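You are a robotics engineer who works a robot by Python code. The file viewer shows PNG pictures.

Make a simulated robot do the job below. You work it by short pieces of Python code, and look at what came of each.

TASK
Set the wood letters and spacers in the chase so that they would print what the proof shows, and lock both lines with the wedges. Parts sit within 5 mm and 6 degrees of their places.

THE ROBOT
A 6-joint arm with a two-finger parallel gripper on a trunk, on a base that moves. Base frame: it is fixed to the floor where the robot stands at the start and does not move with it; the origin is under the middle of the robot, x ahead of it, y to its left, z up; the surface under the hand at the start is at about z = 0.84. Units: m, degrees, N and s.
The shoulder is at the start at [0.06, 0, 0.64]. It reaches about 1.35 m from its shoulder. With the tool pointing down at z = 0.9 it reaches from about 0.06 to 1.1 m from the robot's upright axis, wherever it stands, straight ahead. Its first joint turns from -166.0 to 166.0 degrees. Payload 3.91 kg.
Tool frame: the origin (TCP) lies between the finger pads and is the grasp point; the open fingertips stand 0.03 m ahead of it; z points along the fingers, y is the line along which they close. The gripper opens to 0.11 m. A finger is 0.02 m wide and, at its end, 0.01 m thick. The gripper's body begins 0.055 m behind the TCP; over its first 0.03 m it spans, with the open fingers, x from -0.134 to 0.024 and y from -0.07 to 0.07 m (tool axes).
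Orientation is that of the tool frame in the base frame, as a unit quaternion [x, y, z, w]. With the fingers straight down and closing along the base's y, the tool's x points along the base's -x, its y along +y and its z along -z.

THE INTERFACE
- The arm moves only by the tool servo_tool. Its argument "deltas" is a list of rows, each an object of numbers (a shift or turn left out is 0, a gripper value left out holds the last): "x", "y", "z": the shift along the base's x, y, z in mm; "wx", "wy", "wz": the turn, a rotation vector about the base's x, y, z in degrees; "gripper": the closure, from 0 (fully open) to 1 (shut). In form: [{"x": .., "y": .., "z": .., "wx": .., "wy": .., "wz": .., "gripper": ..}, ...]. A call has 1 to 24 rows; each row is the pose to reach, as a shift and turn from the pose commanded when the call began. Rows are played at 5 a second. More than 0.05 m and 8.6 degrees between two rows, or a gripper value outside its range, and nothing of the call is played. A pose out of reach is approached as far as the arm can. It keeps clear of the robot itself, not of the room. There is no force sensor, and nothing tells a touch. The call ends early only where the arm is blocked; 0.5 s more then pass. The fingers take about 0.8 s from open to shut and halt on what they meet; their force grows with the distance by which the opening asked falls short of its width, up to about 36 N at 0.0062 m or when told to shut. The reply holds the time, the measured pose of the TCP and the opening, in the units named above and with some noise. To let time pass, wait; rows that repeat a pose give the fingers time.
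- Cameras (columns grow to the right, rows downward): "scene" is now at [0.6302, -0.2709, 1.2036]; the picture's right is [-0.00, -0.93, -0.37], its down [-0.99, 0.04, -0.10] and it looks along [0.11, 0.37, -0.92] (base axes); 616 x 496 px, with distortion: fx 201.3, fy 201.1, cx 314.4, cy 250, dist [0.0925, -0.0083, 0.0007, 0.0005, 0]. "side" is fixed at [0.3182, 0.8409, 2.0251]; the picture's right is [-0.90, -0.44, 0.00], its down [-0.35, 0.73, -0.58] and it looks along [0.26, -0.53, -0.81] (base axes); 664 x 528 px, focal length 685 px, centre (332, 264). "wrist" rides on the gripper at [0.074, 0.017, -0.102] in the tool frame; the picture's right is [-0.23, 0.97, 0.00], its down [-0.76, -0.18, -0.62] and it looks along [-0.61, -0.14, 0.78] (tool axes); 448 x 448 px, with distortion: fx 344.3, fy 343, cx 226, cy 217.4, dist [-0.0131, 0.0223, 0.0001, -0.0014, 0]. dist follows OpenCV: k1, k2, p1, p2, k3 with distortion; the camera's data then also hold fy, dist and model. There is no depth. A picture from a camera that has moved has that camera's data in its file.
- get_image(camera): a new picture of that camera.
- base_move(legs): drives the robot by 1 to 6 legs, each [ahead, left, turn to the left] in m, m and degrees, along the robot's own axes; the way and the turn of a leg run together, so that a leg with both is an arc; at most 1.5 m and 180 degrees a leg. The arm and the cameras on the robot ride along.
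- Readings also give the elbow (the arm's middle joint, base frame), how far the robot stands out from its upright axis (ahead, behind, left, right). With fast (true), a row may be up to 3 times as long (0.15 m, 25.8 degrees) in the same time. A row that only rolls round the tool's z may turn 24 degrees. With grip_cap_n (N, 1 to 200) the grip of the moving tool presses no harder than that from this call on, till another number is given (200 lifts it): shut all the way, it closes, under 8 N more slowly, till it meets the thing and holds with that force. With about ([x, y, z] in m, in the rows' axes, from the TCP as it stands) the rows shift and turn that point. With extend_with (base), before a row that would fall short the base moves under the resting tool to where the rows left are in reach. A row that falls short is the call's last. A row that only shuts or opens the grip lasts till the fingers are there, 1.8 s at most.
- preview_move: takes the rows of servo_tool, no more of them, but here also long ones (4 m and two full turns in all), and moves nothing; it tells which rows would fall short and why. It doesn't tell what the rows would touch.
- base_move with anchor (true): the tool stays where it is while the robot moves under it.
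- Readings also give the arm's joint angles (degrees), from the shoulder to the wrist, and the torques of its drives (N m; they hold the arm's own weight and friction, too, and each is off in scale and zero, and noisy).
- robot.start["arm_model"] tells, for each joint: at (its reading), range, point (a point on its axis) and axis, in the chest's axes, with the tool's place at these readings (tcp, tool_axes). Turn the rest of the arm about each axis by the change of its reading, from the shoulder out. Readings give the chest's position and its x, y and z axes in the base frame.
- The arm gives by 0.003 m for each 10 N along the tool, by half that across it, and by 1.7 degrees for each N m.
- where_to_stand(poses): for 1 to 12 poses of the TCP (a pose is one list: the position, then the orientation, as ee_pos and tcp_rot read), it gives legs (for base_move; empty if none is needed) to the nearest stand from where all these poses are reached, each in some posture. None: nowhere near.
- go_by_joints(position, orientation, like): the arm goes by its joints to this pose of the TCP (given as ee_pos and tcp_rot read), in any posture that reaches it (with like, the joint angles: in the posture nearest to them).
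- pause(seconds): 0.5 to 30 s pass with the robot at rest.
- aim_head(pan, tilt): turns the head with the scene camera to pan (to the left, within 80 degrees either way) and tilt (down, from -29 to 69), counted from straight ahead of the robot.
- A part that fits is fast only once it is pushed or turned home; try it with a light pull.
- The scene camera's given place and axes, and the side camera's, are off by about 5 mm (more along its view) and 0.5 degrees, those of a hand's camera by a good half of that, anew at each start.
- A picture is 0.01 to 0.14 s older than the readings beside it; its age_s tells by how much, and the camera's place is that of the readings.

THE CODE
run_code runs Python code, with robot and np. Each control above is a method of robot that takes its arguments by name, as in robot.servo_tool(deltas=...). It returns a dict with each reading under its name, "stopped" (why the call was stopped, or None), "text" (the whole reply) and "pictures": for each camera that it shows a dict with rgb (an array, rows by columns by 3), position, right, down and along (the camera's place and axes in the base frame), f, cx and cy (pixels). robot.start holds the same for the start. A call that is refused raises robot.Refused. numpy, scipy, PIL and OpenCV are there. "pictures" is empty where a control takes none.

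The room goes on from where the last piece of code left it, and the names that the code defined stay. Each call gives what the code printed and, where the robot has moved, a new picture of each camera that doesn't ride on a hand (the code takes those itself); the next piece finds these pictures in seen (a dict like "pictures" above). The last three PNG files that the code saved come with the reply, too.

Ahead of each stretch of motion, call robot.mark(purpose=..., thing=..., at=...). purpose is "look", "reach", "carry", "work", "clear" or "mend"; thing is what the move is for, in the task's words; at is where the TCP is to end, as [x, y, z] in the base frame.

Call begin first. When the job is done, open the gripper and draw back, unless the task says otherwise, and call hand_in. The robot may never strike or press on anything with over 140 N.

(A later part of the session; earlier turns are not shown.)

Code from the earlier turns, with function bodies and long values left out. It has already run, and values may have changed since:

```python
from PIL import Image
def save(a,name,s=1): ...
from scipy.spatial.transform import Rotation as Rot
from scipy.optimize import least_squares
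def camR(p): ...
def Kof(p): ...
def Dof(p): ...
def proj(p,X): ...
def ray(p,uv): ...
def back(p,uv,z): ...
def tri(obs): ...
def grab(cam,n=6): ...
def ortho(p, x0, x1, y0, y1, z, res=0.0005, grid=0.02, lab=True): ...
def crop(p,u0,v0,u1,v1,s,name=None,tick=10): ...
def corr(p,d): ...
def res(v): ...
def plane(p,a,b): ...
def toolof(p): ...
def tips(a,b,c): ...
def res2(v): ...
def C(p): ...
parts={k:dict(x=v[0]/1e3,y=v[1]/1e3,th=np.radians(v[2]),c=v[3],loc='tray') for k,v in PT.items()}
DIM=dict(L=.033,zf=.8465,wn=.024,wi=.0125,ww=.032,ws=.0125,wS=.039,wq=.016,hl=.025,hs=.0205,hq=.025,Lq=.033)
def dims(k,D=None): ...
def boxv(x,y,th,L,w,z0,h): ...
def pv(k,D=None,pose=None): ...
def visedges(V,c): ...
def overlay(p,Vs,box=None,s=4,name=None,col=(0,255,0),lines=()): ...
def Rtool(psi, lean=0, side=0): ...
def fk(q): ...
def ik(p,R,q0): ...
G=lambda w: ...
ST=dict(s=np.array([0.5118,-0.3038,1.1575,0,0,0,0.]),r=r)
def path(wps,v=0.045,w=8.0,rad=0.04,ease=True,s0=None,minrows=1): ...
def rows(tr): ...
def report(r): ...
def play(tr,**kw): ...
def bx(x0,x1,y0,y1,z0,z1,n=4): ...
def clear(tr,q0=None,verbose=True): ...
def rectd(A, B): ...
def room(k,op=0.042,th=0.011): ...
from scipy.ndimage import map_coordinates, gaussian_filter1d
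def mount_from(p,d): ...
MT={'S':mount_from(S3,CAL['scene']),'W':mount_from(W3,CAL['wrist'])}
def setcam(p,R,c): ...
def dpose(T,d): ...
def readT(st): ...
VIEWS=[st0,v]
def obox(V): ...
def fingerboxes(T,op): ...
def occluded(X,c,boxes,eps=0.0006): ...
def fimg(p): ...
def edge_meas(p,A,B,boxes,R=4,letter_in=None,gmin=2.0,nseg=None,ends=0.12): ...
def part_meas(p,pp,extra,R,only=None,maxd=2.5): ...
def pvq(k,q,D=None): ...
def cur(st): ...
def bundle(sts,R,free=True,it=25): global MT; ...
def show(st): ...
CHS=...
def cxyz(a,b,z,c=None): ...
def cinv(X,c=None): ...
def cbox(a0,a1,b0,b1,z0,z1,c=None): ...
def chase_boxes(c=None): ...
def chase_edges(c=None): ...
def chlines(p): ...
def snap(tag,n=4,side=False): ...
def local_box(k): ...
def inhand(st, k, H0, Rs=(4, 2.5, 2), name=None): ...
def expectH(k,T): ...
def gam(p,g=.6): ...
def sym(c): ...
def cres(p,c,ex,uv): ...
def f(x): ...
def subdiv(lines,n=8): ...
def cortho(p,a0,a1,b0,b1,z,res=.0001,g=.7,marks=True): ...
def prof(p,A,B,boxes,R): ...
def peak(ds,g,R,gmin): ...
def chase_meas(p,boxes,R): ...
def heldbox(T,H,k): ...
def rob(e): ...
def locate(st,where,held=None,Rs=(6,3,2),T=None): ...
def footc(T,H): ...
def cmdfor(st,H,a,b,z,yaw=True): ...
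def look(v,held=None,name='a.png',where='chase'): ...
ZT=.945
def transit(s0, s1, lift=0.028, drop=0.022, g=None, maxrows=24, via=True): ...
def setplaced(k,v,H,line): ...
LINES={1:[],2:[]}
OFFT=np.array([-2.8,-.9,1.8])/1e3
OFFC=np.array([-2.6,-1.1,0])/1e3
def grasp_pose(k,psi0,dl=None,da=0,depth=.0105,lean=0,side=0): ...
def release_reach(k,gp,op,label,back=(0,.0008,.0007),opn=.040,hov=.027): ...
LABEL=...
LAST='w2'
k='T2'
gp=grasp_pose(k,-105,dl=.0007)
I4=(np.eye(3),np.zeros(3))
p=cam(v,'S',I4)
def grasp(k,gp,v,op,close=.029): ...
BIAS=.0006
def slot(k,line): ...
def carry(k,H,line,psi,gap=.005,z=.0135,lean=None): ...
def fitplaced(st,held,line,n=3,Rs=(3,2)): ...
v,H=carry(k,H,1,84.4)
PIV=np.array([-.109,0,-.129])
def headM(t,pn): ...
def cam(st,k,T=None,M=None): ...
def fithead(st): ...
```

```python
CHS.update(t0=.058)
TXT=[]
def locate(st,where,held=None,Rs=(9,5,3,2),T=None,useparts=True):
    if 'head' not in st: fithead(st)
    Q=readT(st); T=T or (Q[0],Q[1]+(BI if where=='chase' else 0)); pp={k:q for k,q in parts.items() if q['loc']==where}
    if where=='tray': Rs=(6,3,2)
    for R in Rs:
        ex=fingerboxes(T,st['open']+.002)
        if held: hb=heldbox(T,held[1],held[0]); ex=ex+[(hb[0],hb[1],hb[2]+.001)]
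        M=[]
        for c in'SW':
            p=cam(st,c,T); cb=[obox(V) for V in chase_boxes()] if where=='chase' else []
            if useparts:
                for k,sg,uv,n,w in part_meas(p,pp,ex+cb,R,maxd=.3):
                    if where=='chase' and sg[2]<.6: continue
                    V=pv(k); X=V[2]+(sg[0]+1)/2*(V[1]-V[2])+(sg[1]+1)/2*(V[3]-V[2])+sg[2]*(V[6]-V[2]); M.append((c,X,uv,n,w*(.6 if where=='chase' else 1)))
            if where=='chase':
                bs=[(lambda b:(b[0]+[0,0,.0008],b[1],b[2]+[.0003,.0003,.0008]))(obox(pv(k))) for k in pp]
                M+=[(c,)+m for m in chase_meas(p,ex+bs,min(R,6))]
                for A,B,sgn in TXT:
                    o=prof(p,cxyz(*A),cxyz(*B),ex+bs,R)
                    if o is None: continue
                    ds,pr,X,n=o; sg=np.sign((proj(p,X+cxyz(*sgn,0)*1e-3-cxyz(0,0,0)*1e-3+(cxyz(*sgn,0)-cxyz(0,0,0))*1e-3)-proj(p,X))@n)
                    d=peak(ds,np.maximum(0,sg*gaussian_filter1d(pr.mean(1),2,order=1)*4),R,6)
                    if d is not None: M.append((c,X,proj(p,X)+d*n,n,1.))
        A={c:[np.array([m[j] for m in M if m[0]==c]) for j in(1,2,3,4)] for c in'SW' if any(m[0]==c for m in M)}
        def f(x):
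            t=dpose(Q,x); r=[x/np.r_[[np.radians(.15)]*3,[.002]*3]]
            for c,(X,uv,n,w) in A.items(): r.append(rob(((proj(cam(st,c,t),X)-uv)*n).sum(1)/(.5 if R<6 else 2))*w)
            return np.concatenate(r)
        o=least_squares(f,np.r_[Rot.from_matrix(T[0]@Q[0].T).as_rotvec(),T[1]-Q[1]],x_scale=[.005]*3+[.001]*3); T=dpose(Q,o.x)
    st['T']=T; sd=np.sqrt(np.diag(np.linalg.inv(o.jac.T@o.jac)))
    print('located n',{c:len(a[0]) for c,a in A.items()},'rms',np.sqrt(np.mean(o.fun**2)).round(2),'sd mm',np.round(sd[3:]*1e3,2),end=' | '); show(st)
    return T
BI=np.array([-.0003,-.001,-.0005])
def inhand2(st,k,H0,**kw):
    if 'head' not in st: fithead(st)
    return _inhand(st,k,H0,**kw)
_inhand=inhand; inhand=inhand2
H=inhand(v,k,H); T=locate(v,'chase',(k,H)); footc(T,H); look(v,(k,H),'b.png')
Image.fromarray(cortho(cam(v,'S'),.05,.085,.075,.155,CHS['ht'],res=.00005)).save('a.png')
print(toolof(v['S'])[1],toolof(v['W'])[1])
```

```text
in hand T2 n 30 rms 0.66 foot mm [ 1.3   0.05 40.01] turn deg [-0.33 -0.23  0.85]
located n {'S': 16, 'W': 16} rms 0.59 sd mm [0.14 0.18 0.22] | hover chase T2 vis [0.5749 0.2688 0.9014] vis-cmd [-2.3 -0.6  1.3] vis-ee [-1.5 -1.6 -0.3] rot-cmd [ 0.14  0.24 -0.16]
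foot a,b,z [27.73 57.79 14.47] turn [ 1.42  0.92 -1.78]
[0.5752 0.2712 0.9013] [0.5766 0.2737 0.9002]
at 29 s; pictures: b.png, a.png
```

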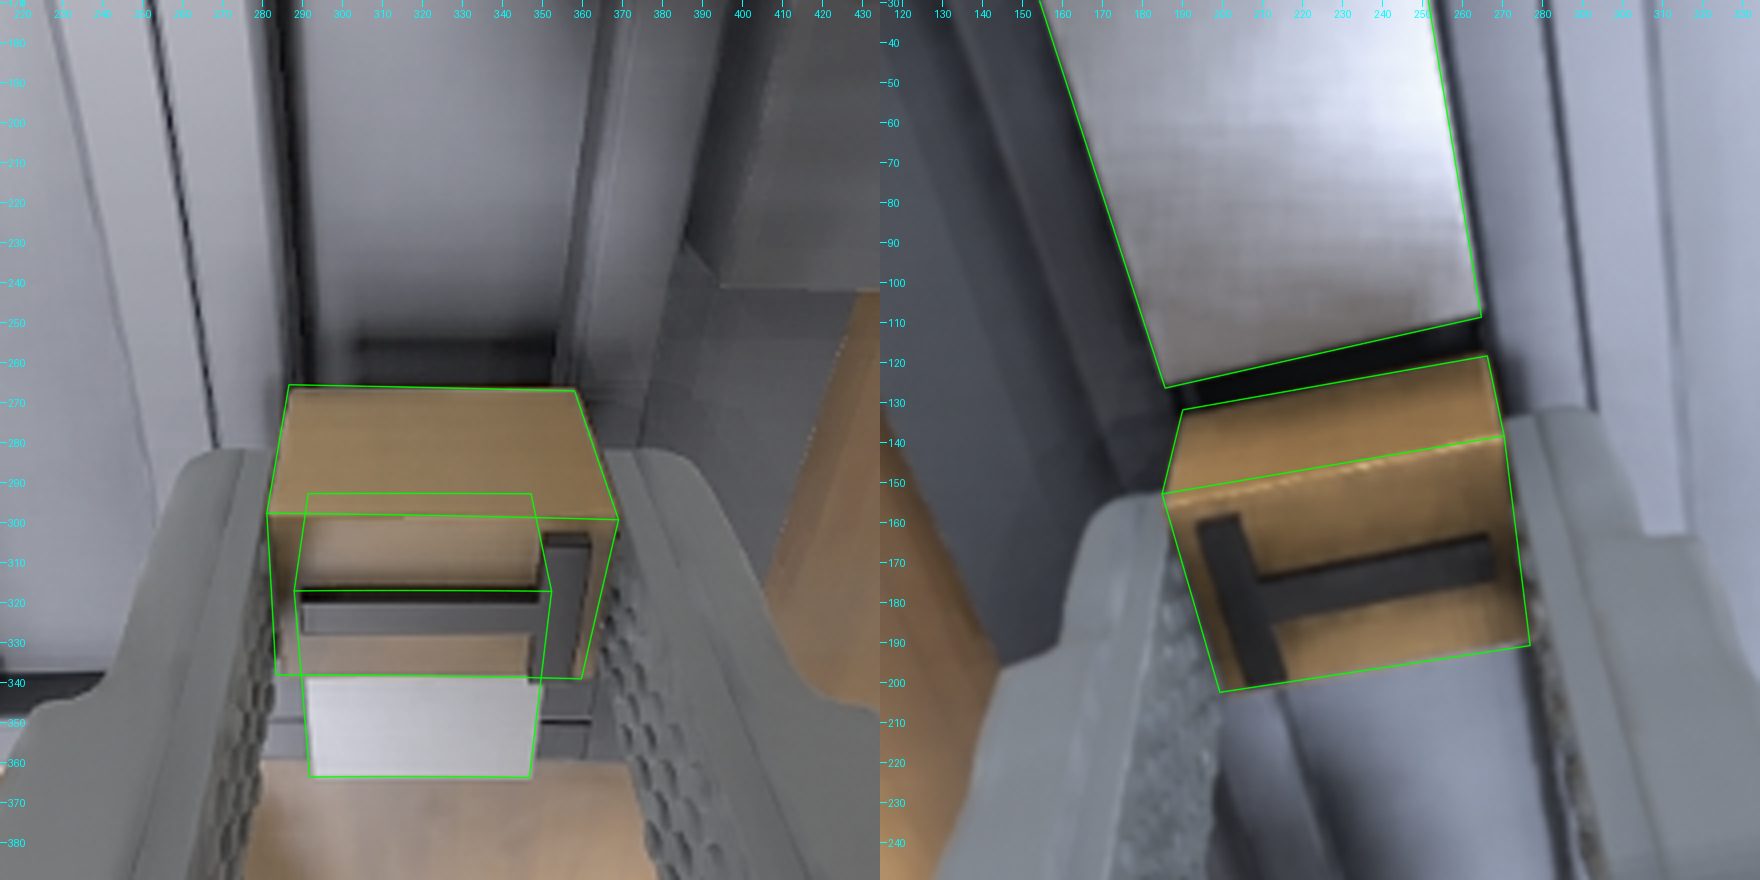

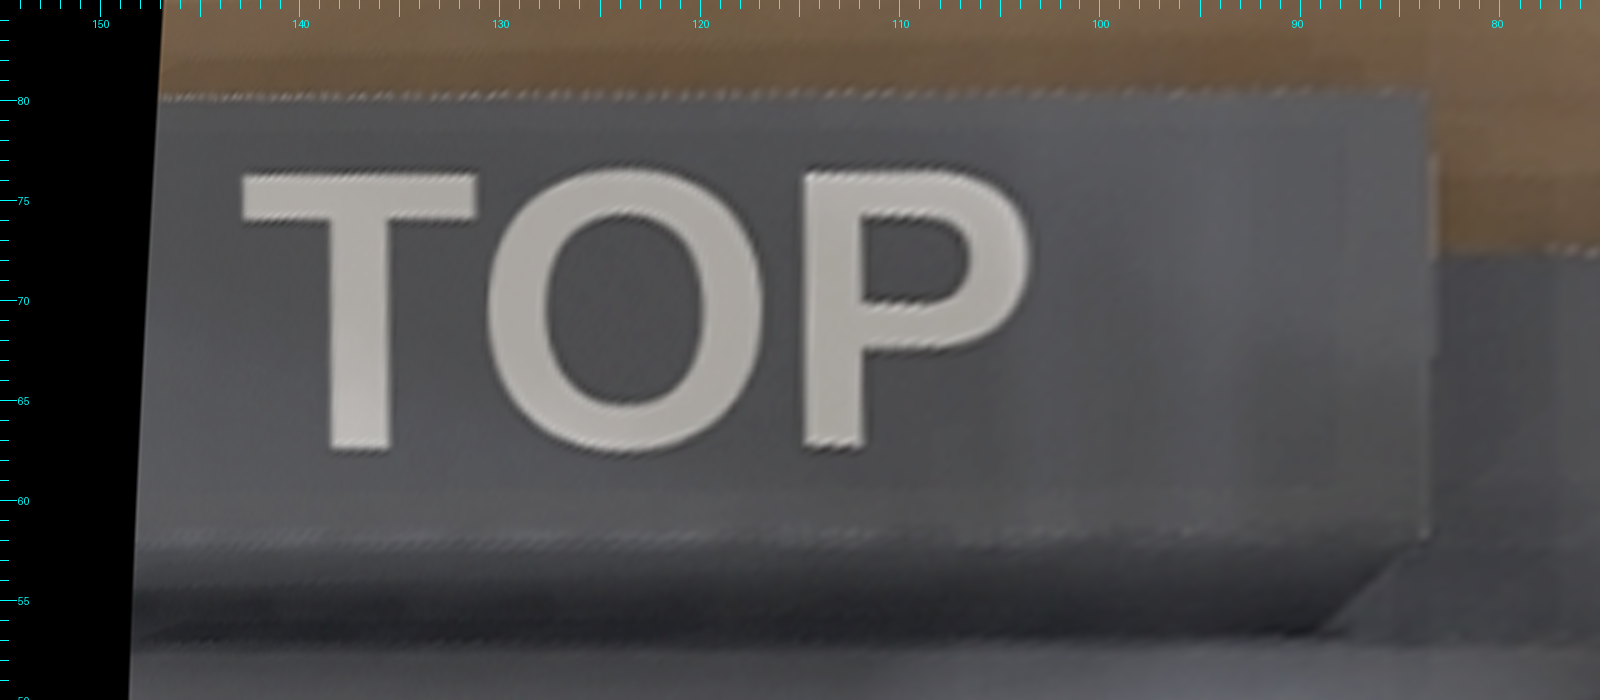

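```python
h_=CHS['ht']; CHS.update(tb0=.0827,tb1=.1625)
TXT[:]=[((.064,.1379,h_),(.072,.1379,h_),(0,-1)),((.064,.1350,h_),(.072,.1350,h_),(0,1)),((.064,.1142,h_),(.075,.1142,h_),(0,-1)),((.0763,.1315,h_),(.0763,.1415,h_),(-1,0))]
def inhand(st,k,H0,Rs=(4,2.5,2),name=None,sp=.012,sx=.003):
    if 'head' not in st: fithead(st)
    B=local_box(k); sg=np.sign(H0[0][1,0]); Rn=np.array([[0,sg,0],[sg,0,0],[0,0,-1.]]).T
    if np.linalg.det(Rn)<0: Rn[:,1]*=-1
    p0=Rot.from_matrix(H0[0]@Rn.T).as_rotvec()[1]; x0=np.array([0,p0,0,H0[1][0],0,H0[1][2]]); x=x0.copy()
    mk=lambda x:(Rot.from_rotvec(x[:3]).as_matrix()@Rn,x[3:].copy())
    ps={c:cam(st,c,I4) for c in'SW'}; fb=fingerboxes(I4,st['open']+.003)
    if st['T'][1][1]>0: 
        T=st['T']; fb+=[(T[0].T@(c-T[1]),T[0].T@A,h) for c,A,h in [obox(V) for V in chase_boxes()[3:5]]+[obox(pv(j)) for j in parts if parts[j]['loc']=='chase']]
    for R in Rs:
        H=mk(x); V=B@H[0].T+H[1]; M=[]
        for c,p in ps.items():
            for a,b in visedges(V,p['position']):
                top=a>=4 and b>=4
                if parts[k]['c']=='q' and not top: continue
                for t,uv,n,w in edge_meas(p,V[a],V[b],fb,R,V[4:].mean(0) if top and parts[k]['c'] in'niw' else None,nseg=3):
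                    M.append((c,B[a]+t*(B[b]-B[a]),uv,n,w))
        def f(y):
            h=mk(y); e=np.array([(proj(ps[c],h[0]@X+h[1])-uv)@n for c,X,uv,n,w in M])/.6
            return np.r_[rob(e)*np.array([m[4] for m in M]),(y-x0)/[.002,sp,.0015,sx,.0002,sx]]
        o=least_squares(f,x,x_scale=[.01]*3+[.001]*3); x=o.x
    H=mk(x); print('in hand',k,'n',len(M),'rms',np.sqrt(np.mean(o.fun**2)).round(2),'foot mm',np.round(H[1]*1e3,2),'turn deg',np.round(np.degrees(x[:3]),2))
    if name:
        V=B@H[0].T+H[1]
        Image.fromarray(np.hstack([overlay(ps['S'],[V],(245,215,405,365),4),overlay(ps['W'],[V],(150,70,310,220),4)])).save(name)
    return H
H=inhand(v,k,expectH2:=(Rtool(90).T,H[1])); T=locate(v,'chase',(k,H)); footc(T,H); print(slot(k,1))
```

```text
in hand T2 n 32 rms 0.71 foot mm [ 1.4   0.07 39.93] turn deg [-0.01 -0.6   0.01]
located n {'S': 21, 'W': 16} rms 0.66 sd mm [0.14 0.12 0.15] | hover chase T2 vis [0.5748 0.2683 0.9014] vis-cmd [-2.4 -1.2  1.3] vis-ee [-1.6 -2.1 -0.3] rot-cmd [ 0.12  0.24 -0.19]
foot a,b,z [27.69 57.14 14.56] turn [0.7  0.26 0.25]
(0.0276, np.float64(0.05242899520303263))
at 29 s; pictures: none, as the robot has not moved
```

```python
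def insert(k,v,H,line,over=.0009,zf=.0007,da=0,pre=.002):
    a,b=slot(k,line); a+=da
    s1=cmdfor(v,H,a,b+pre+.001,.010); s2=cmdfor(v,H,a,b+pre,.0018); s3=cmdfor(v,H,a,b-over,zf)
    tr=path([s1,s2],v=.006,rad=.002,ease=False); tr=np.r_[tr,[(s2+s3)/2,s3]]
    play(tr)
    v=snap('home '+k); H=inhand(v,k,H); T=locate(v,'chase',(k,H)); F,w=footc(T,H); print('slot',np.round(np.array([a,b])*1e3,2))
    look(v,(k,H),'b.png'); return v,H
v,H=insert(k,v,H,1)
```

```text
t 29.9 pos [0.5745, 0.2651, 0.8871] err mm [-2.1  1.2  0.9] rot err [ 0.09  0.24 -0.11] open 0.0331 stopped None q [-27.2, -0.2, 0.0, 109.6, 0.1, 70.6, -57.4] tq [1.12, -24.99, -0.53, -18.87, -0.17, 0.53, -0.1]
in hand T2 n 25 rms 0.72 foot mm [ 1.49 -0.17 40.01] turn deg [-0.01 -0.49  0.01]
located n {'S': 12, 'W': 12} rms 0.71 sd mm [0.14 0.16 0.24] | home T2 vis [0.5738 0.2633 0.8884] vis-cmd [-2.8 -0.5  2.2] vis-ee [-0.7 -1.8  1.3] rot-cmd [0.14 0.16 0.06]
foot a,b,z [27.41 52.05  1.52] turn [0.61 0.19 0.25]
slot [27.6  52.43]
at 30 s; pictures: scene, side, b.png
```

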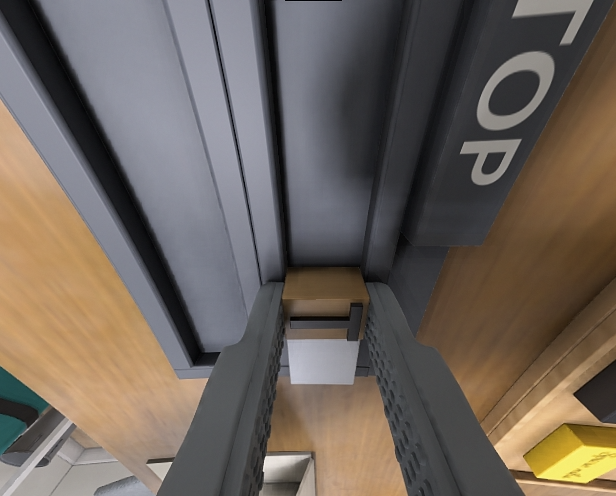

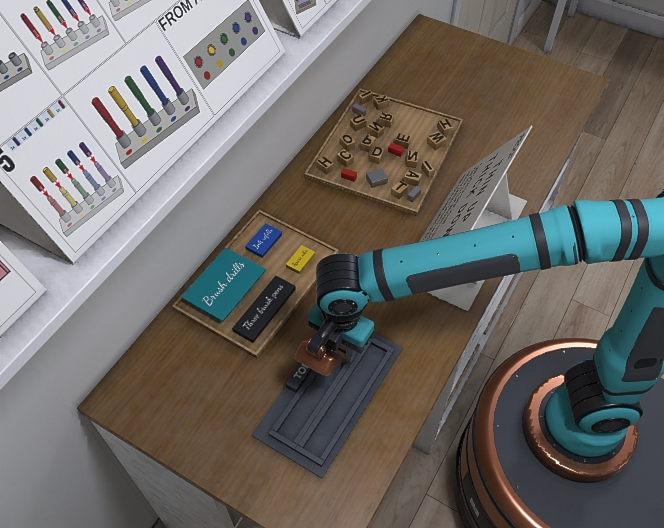

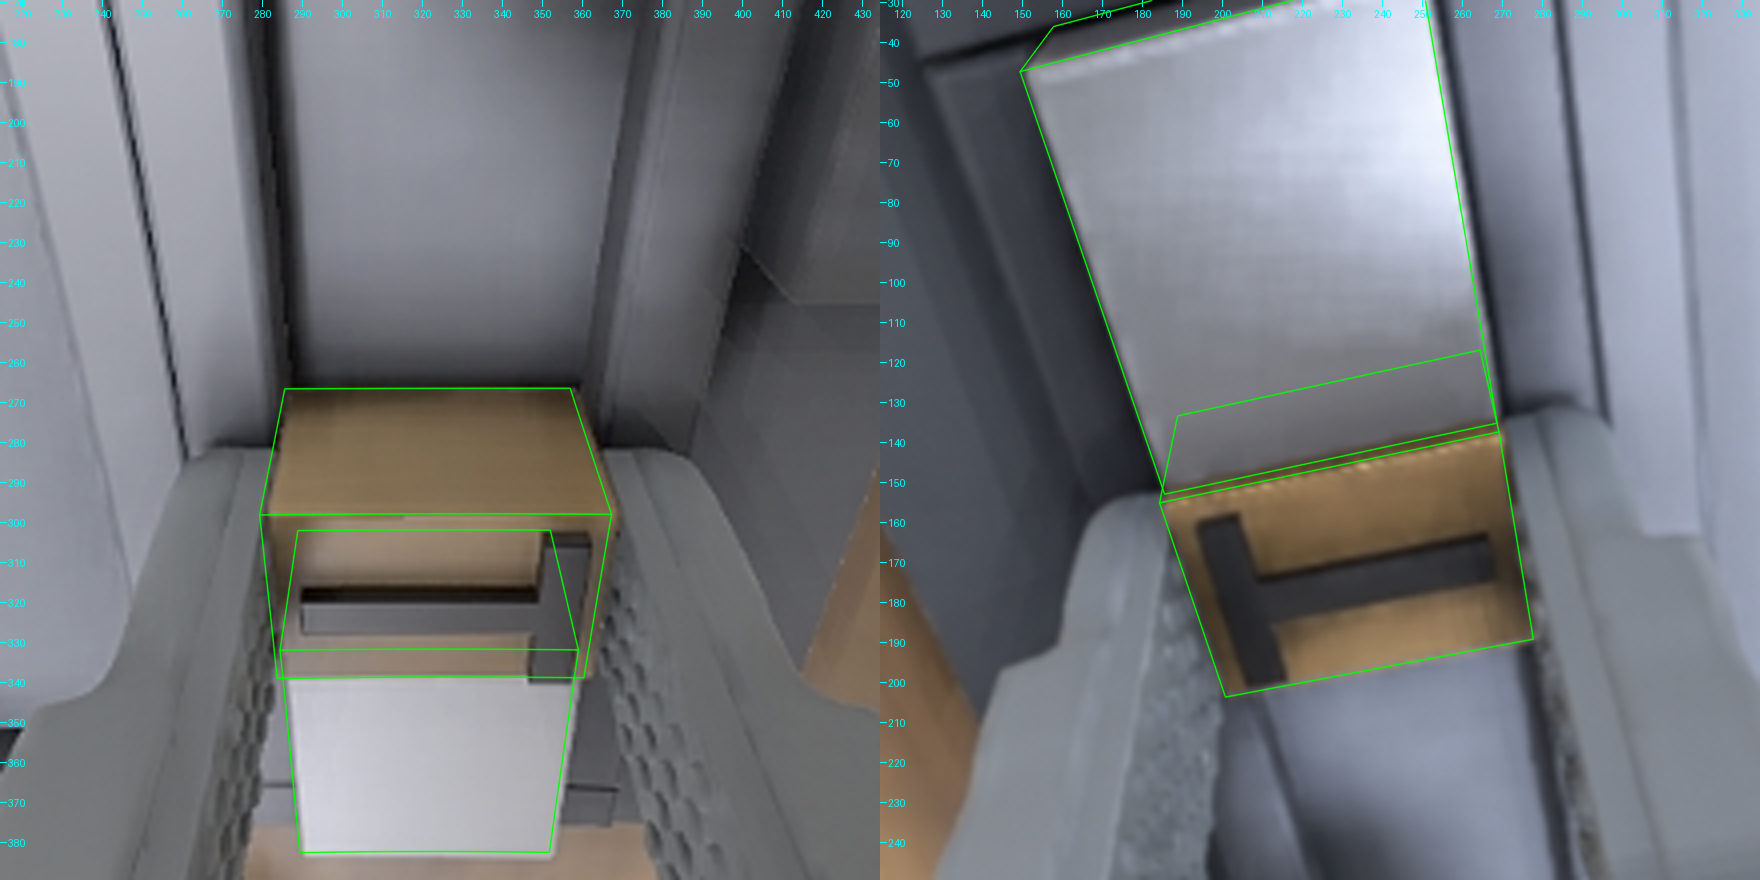

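```python
OFFC=np.array([-2.4,-1.1,.9])/1e3; OFFT=np.array([-2.9,0,2.1])/1e3
def release_reach(k,gp,op,back=(0,.0005,.0004),opn=.038,hov=.027,wallmin=.004):
    s=ST['s'].copy(); s[:3]+=cxyz(*back)-cxyz(0,0,0); s[6]=G(opn)
    h=np.r_[gp,G(op)]; h[:3]+=np.array([0,0,hov])-OFFT
    tr,kw=transit(s,h); tr[:,6]=np.where(np.arange(len(tr))<4,G(opn),G(op)); o,qs=clear(tr)
    assert min(x for n,x in o.items() if n!='low')>wallmin and abs(qs[:,6]).max()<170
    robot.mark(purpose='clear',thing=LABEL[LAST],at=(s[:3]+OFFC).tolist())
    r=play([s,s]); assert r['opening']>.036
    robot.mark(purpose='reach',thing=LABEL[k],at=gp[:3].tolist())
    play(tr,**kw)
    v=snap('hover '+k); locate(v,'tray'); look(v,where='tray',name='c.png')
    assert np.linalg.norm(v['T'][1]-v['cmd'][:3]-OFFT)<.004
    return v
def carry(k,H,line,psi,gap=.005,z=.0135,lean=None,wallmin=.004):
    a,b=slot(k,line); s=ST['s'].copy(); e=s.copy(); e[3]=psi; e[4]=s[4] if lean is None else lean; e[5]=0
    R=Rtool(*e[3:6]); Rr=Rot.from_euler('z',CHS['th']).as_matrix().T@R@H[0]
    ang=np.degrees(np.arctan2(Rr[1,0],Rr[0,0])); err=(ang+90)%180-90
    if k[0] in'TUPCKDW': assert abs(ang)<5,ang
    e[3]-=err; R=Rtool(*e[3:6]); e[:3]=cxyz(a,b+gap,z)-R@H[1]-OFFC
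    tr,kw=transit(s,e,drop=.03); o,qs=clear(tr)
    assert min(x for n,x in o.items() if n!='low')>wallmin and abs(qs[:,6]).max()<170
    robot.mark(purpose='carry',thing=LABEL[k],at=(cxyz(a,b,.0007)-R@H[1]).tolist())
    play(tr,**kw)
    v=snap('hover chase '+k); H=inhand(v,k,H); T=locate(v,'chase',(k,H),T=(Rtool(*v['cmd'][3:6]),v['cmd'][:3]+OFFC)); F,w=footc(T,H); print('slot',np.round(np.array(slot(k,line))*1e3,2))
    look(v,(k,H),'c.png')
    assert .031<v['open']<.035 and abs(F[0]-a)<.003 and abs(F[1]-b-gap)<.003 and abs(F[2]-z)<.003 and abs(w).max()<2.5
    return v,H
def insert(k,v,H,line,over=.0010,zf=.0003,da=0,pre=.002):
    a,b=slot(k,line); a+=da
    s1=cmdfor(v,H,a,b+pre+.001,.010); s2=cmdfor(v,H,a,b+pre,.0015); s3=cmdfor(v,H,a,b-over,zf)
    tr=path([s1,s2],v=.006,rad=.002,ease=False); tr=np.r_[tr,[(s2+s3)/2,s3]]
    off=v['T'][1]-v['cmd'][:3]; play(tr)
    v=snap('home '+k); H=inhand(v,k,H); T=locate(v,'chase',(k,H),T=(Rtool(*v['cmd'][3:6]),v['cmd'][:3]+off+[0,.0006,.0005]),Rs=(5,3,2)); F,w=footc(T,H); print('slot',np.round(np.array([a,b])*1e3,2))
    look(v,(k,H),'b.png'); return v,H
def cycle(kn,line,psi_pick,psi_place,op=.042,dl=.0007,da=0,ida=0,opn=.038):
    global v,H,k,LAST,LINE
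    setplaced(k,v,H,LINE); LAST=k; k=kn; LINE=line
    gp=grasp_pose(k,psi_pick,dl=dl,da=da); print(k,room(k,op),gp)
    v=release_reach(k,gp,op,opn=opn)
    v,H=grasp(k,gp,v,op); assert .031<v['open']<.035
    v,H=carry(k,H,line,psi_place)
    v,H=insert(k,v,H,line,da=ida)
LINE=1
cycle('H1',1,49,84.4)
```

```text
H1 [(np.float64(35.5), 'W'), (np.float64(11.9), 'W')] [ 0.6112 -0.4092  0.8896 46.9103  0.      0.    ]
18 rows {'wall body': 0.176, 'card hand': 0.087, 'low': 0.06, 'wall head': 0.152, 'wall cam': 0.26, 'wall neck': 0.2, 'card fing': 0.072, 'card arm': 0.074, 'wall wrist': 0.192} j7 -83.0 -58.0 j5 0.0 0.0 j6 73.0 78.0
t 30.4 pos [0.5734, 0.2646, 0.8879] err mm [-3.2  0.2  1.3] rot err [ 0.09  0.24 -0.11] open 0.0379 stopped None q [-27.3, -0.3, 0.0, 109.7, 0.0, 70.6, -57.3] tq [-0.62, -24.79, -0.94, -20.08, 0.03, 0.11, -0.04]
t 35.3 pos [0.6123, -0.4087, 0.915] err mm [-1.8  0.5  0.5] rot err [-0.06 -0.15 -0.03] open 0.0421 stopped None q [36.6, 9.2, 0.0, 95.5, 0.1, 74.8, -83.5] tq [-0.01, -35.41, -1.07, -20.13, 0.09, 0.12, -0.15]
located n {'S': 26, 'W': 15} rms 0.62 sd mm [0.18 0.16 0.21] | hover H1 vis [ 0.6124 -0.4093  0.9155] vis-cmd [-1.7 -0.2  1. ] vis-ee [ 0.1 -0.6  0.5] rot-cmd [-0.04 -0.19 -0.07]
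t 37.1 pos [0.6109, -0.41, 0.8911] err mm [-2.1 -1.   2.6] rot err [ 0.05 -0.11 -0.11] open 0.0329 stopped None q [36.7, 9.7, 0.0, 97.5, 0.1, 72.5, -83.6] tq [1.2, -33.8, -0.75, -19.71, 0.08, -0.11, -0.15]
in hand H1 n 25 rms 0.56 foot mm [ 0.43  0.02 41.02] turn deg [ 0.   -0.25  0.01]
19 rows {'wall body': 0.176, 'card hand': 0.09, 'low': 0.054, 'wall head': 0.154, 'wall cam': 0.26, 'wall neck': 0.2, 'card fing': 0.072, 'card arm': 0.071, 'wall wrist': 0.193} j7 -84.0 -55.0 j5 0.0 0.0 j6 72.0 78.0
t 42.1 pos [0.5774, 0.2925, 0.9011] err mm [-1.8  0.3  0.6] rot err [-0.25 -0.07  0.16] open 0.0329 stopped None q [-29.7, 0.9, 0.0, 106.9, -0.3, 72.0, -54.8] tq [0.86, -26.24, -0.72, -19.83, 0.04, 0.07, -0.03]
in hand H1 n 28 rms 0.88 foot mm [ 0.78 -0.05 41.33] turn deg [0.   0.61 0.02]
located n {'S': 26, 'W': 16} rms 0.72 sd mm [0.14 0.15 0.2 ] | hover chase H1 vis [0.5759 0.2912 0.9013] vis-cmd [-3.3 -1.   0.8] vis-ee [-1.5 -1.3  0.2] rot-cmd [-0.13 -0.11  0.29]
foot a,b,z [26.86 80.5  13.13] turn [-0.73 -0.13  0.28]
slot [27.6  75.95]
t 43.4 pos [0.5765, 0.2882, 0.89] err mm [-2.9  1.6  2.3] rot err [-0.17 -0.15 -0.13] open 0.0329 stopped None q [-29.2, 1.0, 0.0, 108.1, -0.2, 70.8, -54.9] tq [1.63, -27.03, -0.52, -19.83, -0.45, 0.17, -0.13]
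in hand H1 n 22 rms 0.79 foot mm [ 0.65 -0.22 41.7 ] turn deg [-0.01 -0.09  0.01]
located n {'S': 24, 'W': 12} rms 0.73 sd mm [0.13 0.12 0.13] | home H1 vis [0.5758 0.2858 0.8896] vis-cmd [-3.5 -0.8  1.9] vis-ee [-0.7 -2.4 -0.4] rot-cmd [-0.01 -0.06  0.03]
foot a,b,z [27.48 75.36  0.99] turn [ 0.08 -0.04 -0.25]
slot [27.6  75.95]
at 44 s; pictures: scene, side, a.png, c.png, b.png
```

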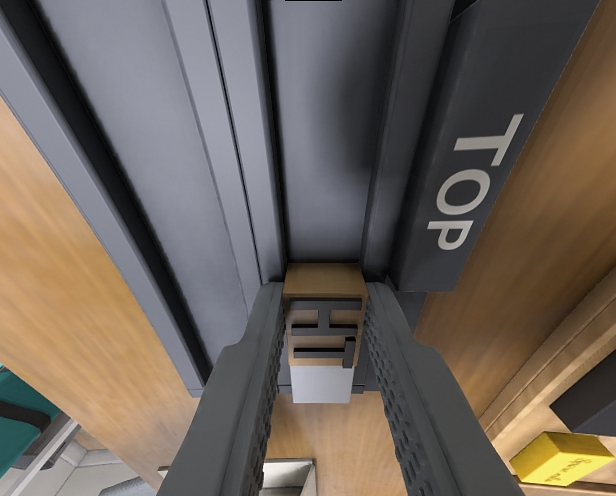

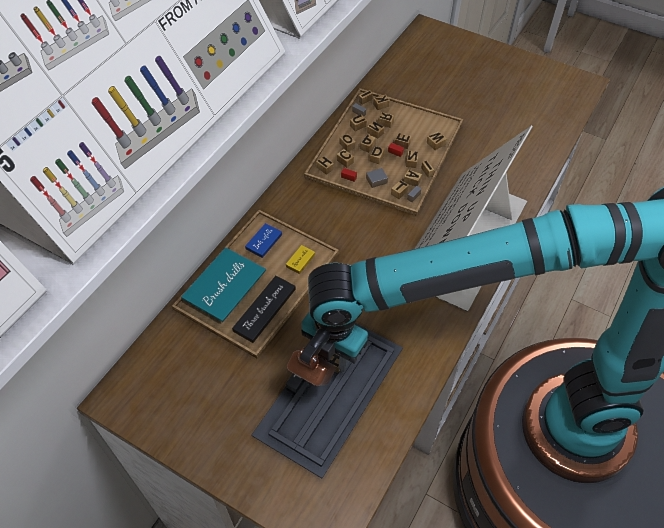

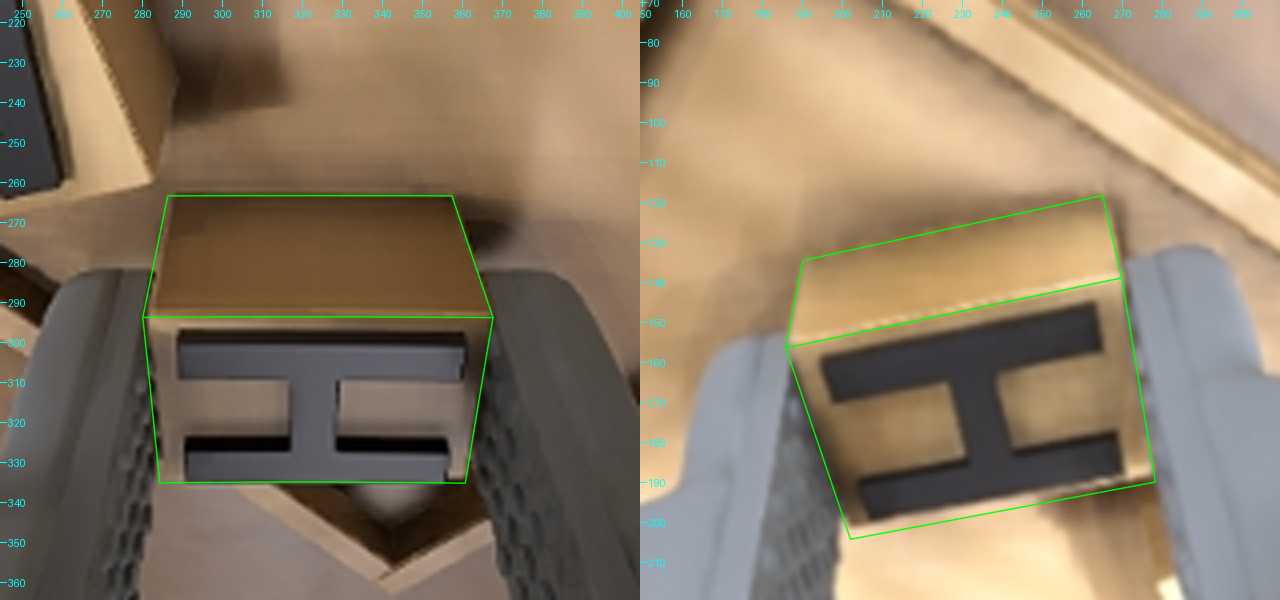

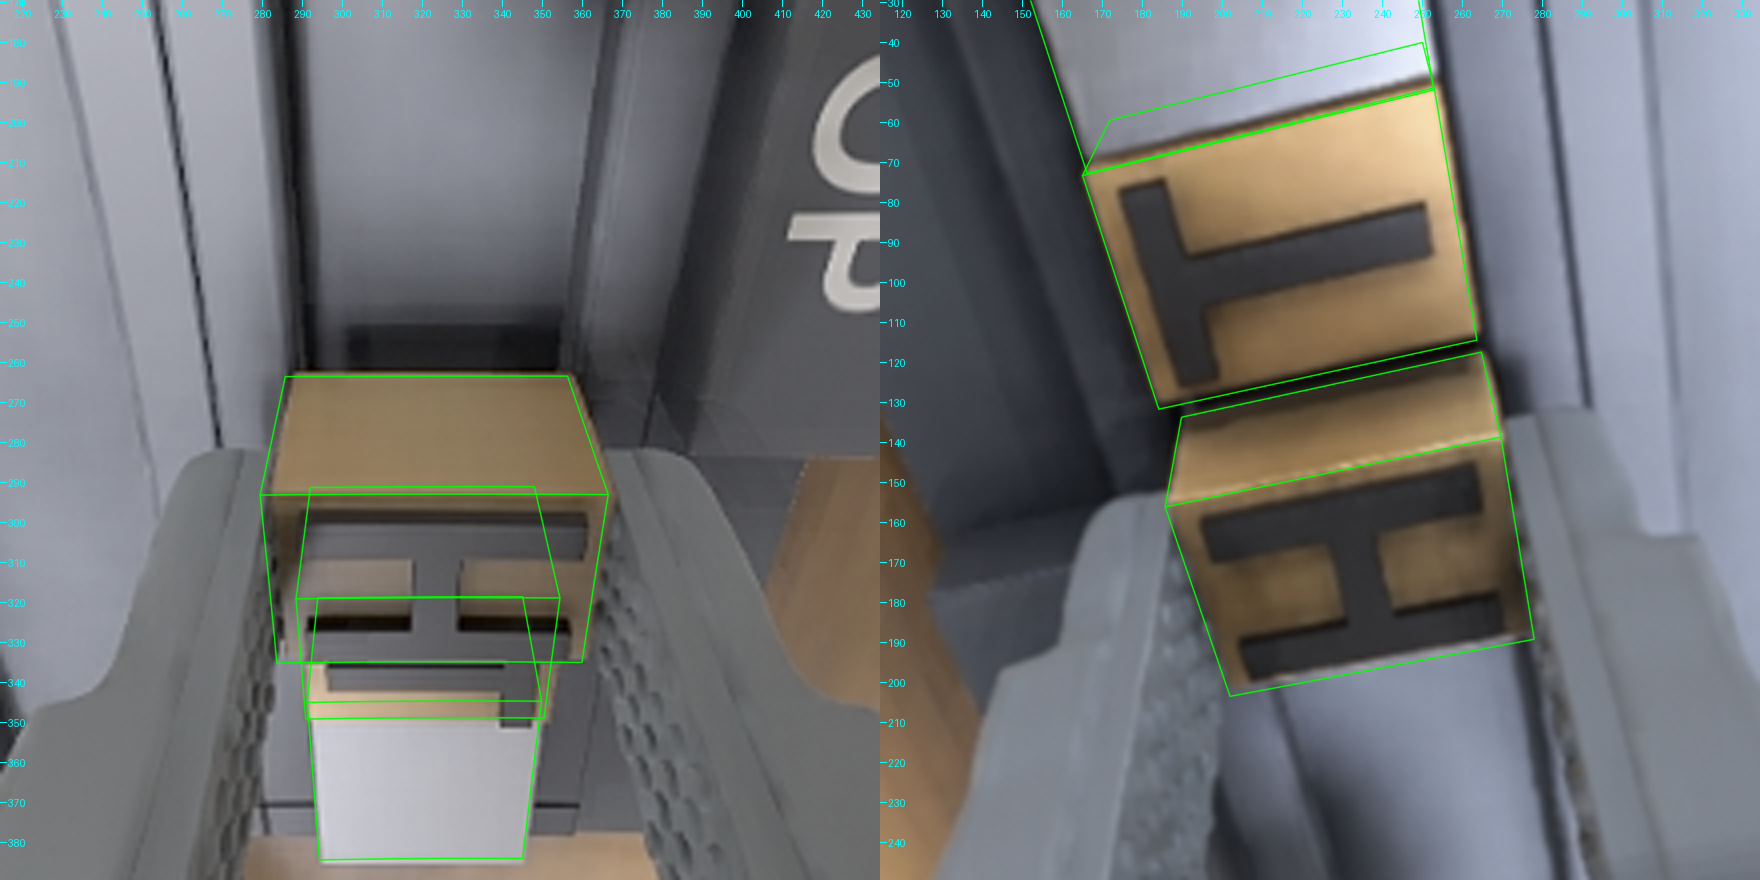

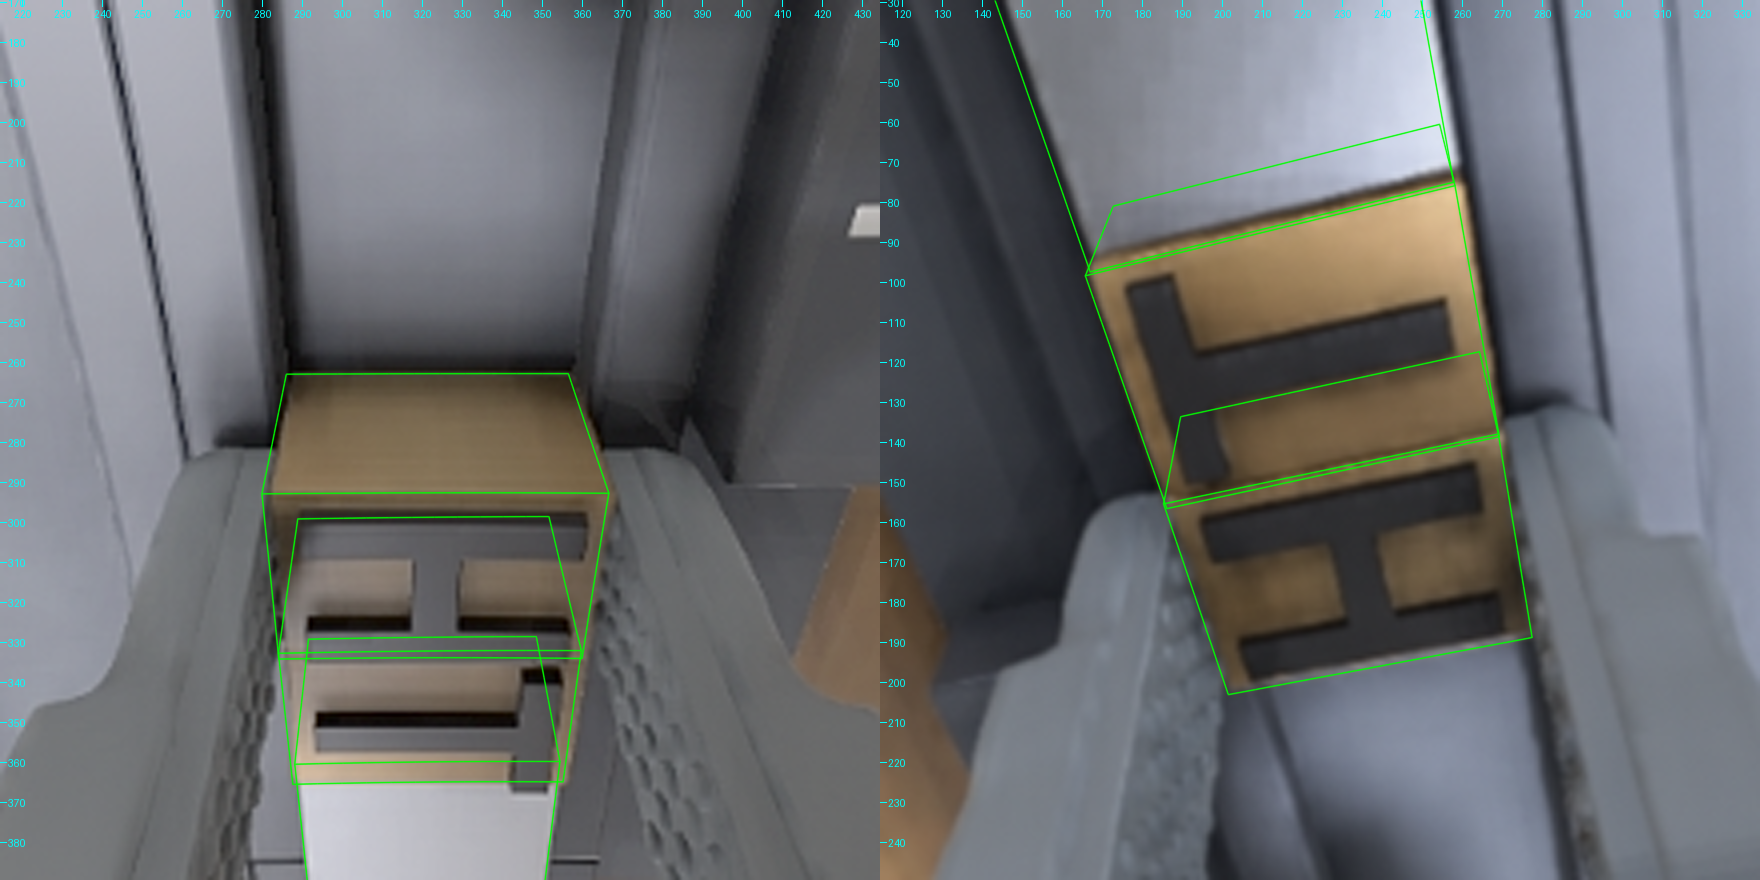

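```python
def setb(j,b):
    q=parts[j]; F=cinv([q['x'],q['y'],0]); X=cxyz(F[0],b,0); q['x'],q['y']=X[:2]
setb('w2',.0199); setb('T2',.0517)
TXT[:]=[((A[0],A[1]-.0003,A[2]),(B[0],B[1]-.0003,B[2]),s) for A,B,s in TXT]
def room2(k,gp,op,gone=()):
    R=Rtool(*gp[3:6]); tip=gp[:3]+R@[0,0,.03]; out=[]
    for sg in(1,-1):
        F=np.array([tip+R@[a,sg*b,0] for a,b in((.01,op/2),(.01,op/2+.0101),(-.01,op/2+.0101),(-.01,op/2))])[:,:2]
        out.append(min((round(float(rectd(F,pv(j)[:4,:2]))*1000,1),j) for j in parts if j!=k and parts[j]['loc']=='tray' and j not in gone)+(round(float(rectd(F,pv(k)[:4,:2]))*1000,1),))
    return out
for kk,ps,dl,gone in(('I1',50,.0035,()),('I1',50,-.0035,()),('N1',19,.0007,('I1',)),('n1',-13,.0035,()),('n1',-13,-.0035,()),('T1',-18,.0007,()),('P',-2,-.0007,()),('U',-34,0,()),('N2',76,0,('U',)),('W',-31,0,())):
    print(kk,dl,room2(kk,grasp_pose(kk,ps,dl=dl),.040,gone))
```

```text
I1 0.0035 [(12.2, 'A', 3.3), (-2.0, 'N1', 3.3)]
I1 -0.0035 [(19.2, 'A', 3.3), (3.7, 'N1', 3.3)]
N1 0.0007 [(14.1, 'A', 3.3), (10.6, 'E', 3.3)]
n1 0.0035 [(7.3, 'T1', 3.3), (-2.5, 'A', 3.3)]
n1 -0.0035 [(14.3, 'T1', 3.3), (4.4, 'A', 3.3)]
T1 0.0007 [(16.9, 'n1', 3.3), (0.6, 'A', 3.3)]
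P -0.0007 [(13.3, 'D', 3.3), (4.4, 'N2', 3.3)]
U 0 [(17.1, 'O', 3.3), (9.7, 'n2', 3.3)]
N2 0 [(18.8, 'P', 3.3), (17.9, 'R', 3.3)]
W 0 [(33.4, 'E', 3.3), (67.4, 'E', 3.3)]
at 44 s; pictures: none, as the robot has not moved
```

```python
OFFT=np.array([-2.3,-.2,1.8])/1e3; OFFC=np.array([-2.8,-1.1,.9])/1e3
cycle('I1',1,50,-95.6,op=.040,dl=-.0038,ida=-.0002,opn=.0375)
```

```text
I1 [(np.float64(0.4), 'N1'), (np.float64(15.7), 'A')] [ 0.5961 -0.2652  0.8896 50.3181  0.      0.    ]
16 rows {'wall body': 0.187, 'card hand': 0.058, 'low': 0.061, 'wall head': 0.18, 'wall cam': 0.27, 'wall neck': 0.21, 'card fing': 0.043, 'card arm': 0.067, 'wall wrist': 0.203} j7 -77.0 -55.0 j5 0.0 0.0 j6 73.0 77.0
t 44.3 pos [0.5767, 0.2877, 0.8896] err mm [-2.7  0.6  1.5] rot err [-0.08  0.09  0.04] open 0.037 stopped None q [-29.1, 1.0, 0.0, 108.1, -0.1, 70.8, -55.1] tq [-0.03, -26.76, -0.86, -20.3, -0.08, 0.01, -0.11]
t 48.7 pos [0.5967, -0.2643, 0.9165] err mm [-1.7  0.7  1.7] rot err [ 0.    0.   -0.01] open 0.04 stopped None q [26.3, 0.9, 0.0, 105.2, 0.2, 73.6, -76.7] tq [-0.08, -26.2, -0.41, -18.89, 0.01, -0.02, -0.19]
located n {'S': 92, 'W': 55} rms 0.73 sd mm [0.11 0.13 0.12] | hover I1 vis [ 0.5963 -0.2656  0.9176] vis-cmd [-2.1 -0.7  2.8] vis-ee [-0.4 -1.3  1.1] rot-cmd [ 0.24  0.04 -0.07]
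t 50.8 pos [0.5946, -0.2635, 0.8884] err mm [-3.6  1.   1.7] rot err [ 0.1   0.05 -0.08] open 0.0332 stopped None q [26.3, 1.5, 0.0, 107.7, 0.2, 70.7, -76.7] tq [0.32, -27.18, -1.17, -19.57, 0.02, 0.21, -0.1]
in hand I1 n 31 rms 0.51 foot mm [-3.62 -0.19 39.42] turn deg [-0.01  0.06  0.01]
22 rows {'wall body': 0.211, 'card hand': 0.054, 'low': 0.052, 'wall head': 0.125, 'wall cam': 0.294, 'wall neck': 0.216, 'card fing': 0.039, 'card arm': 0.062, 'wall wrist': 0.202} j7 -77.0 126.0 j5 0.0 0.0 j6 72.0 77.0
t 56.5 pos [0.5788, 0.3132, 0.9011] err mm [-3.  -0.3  2.2] rot err [-0.08 -0.08  0.17] open 0.0332 stopped None q [-31.2, 2.0, 0.0, 105.7, -0.1, 72.0, 126.6] tq [0.56, -27.61, -0.91, -20.34, -0.13, 0.33, -0.22]
in hand I1 n 28 rms 0.55 foot mm [-3.54  0.09 38.94] turn deg [0.   0.95 0.  ]
located n {'S': 42, 'W': 16} rms 0.55 sd mm [0.11 0.1  0.13] | hover chase I1 vis [0.5774 0.3106 0.9004] vis-cmd [-4.4 -2.9  1.5] vis-ee [-1.4 -2.6 -0.7] rot-cmd [-0.11 -0.19  0.04]
foot a,b,z [26.57 97.3  14.62] turn [ 0.86 -0.2   0.04]
slot [27.6  94.21]
t 57.8 pos [0.5799, 0.31, 0.8879] err mm [-2.3  0.6  3.3] rot err [-0.09 -0.24  0.21] open 0.0332 stopped None q [-30.9, 2.2, 0.0, 106.9, -0.2, 70.5, 126.3] tq [0.0, -26.49, -0.2, -19.23, -0.1, 0.18, -0.21]
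in hand I1 n 22 rms 0.51 foot mm [-3.51  0.06 38.91] turn deg [0.   0.83 0.  ]
located n {'S': 33, 'W': 13} rms 0.59 sd mm [0.1  0.1  0.15] | home I1 vis [0.5781 0.308  0.8863] vis-cmd [-4.2 -1.4  1.7] vis-ee [-1.8 -2.  -1.6] rot-cmd [-0.38 -0.2   0.16]
foot a,b,z [27.49 94.59  0.48] turn [ 0.47 -0.23  0.13]
slot [27.4  94.21]
at 58 s; pictures: scene, side, a.png, c.png, b.png
```

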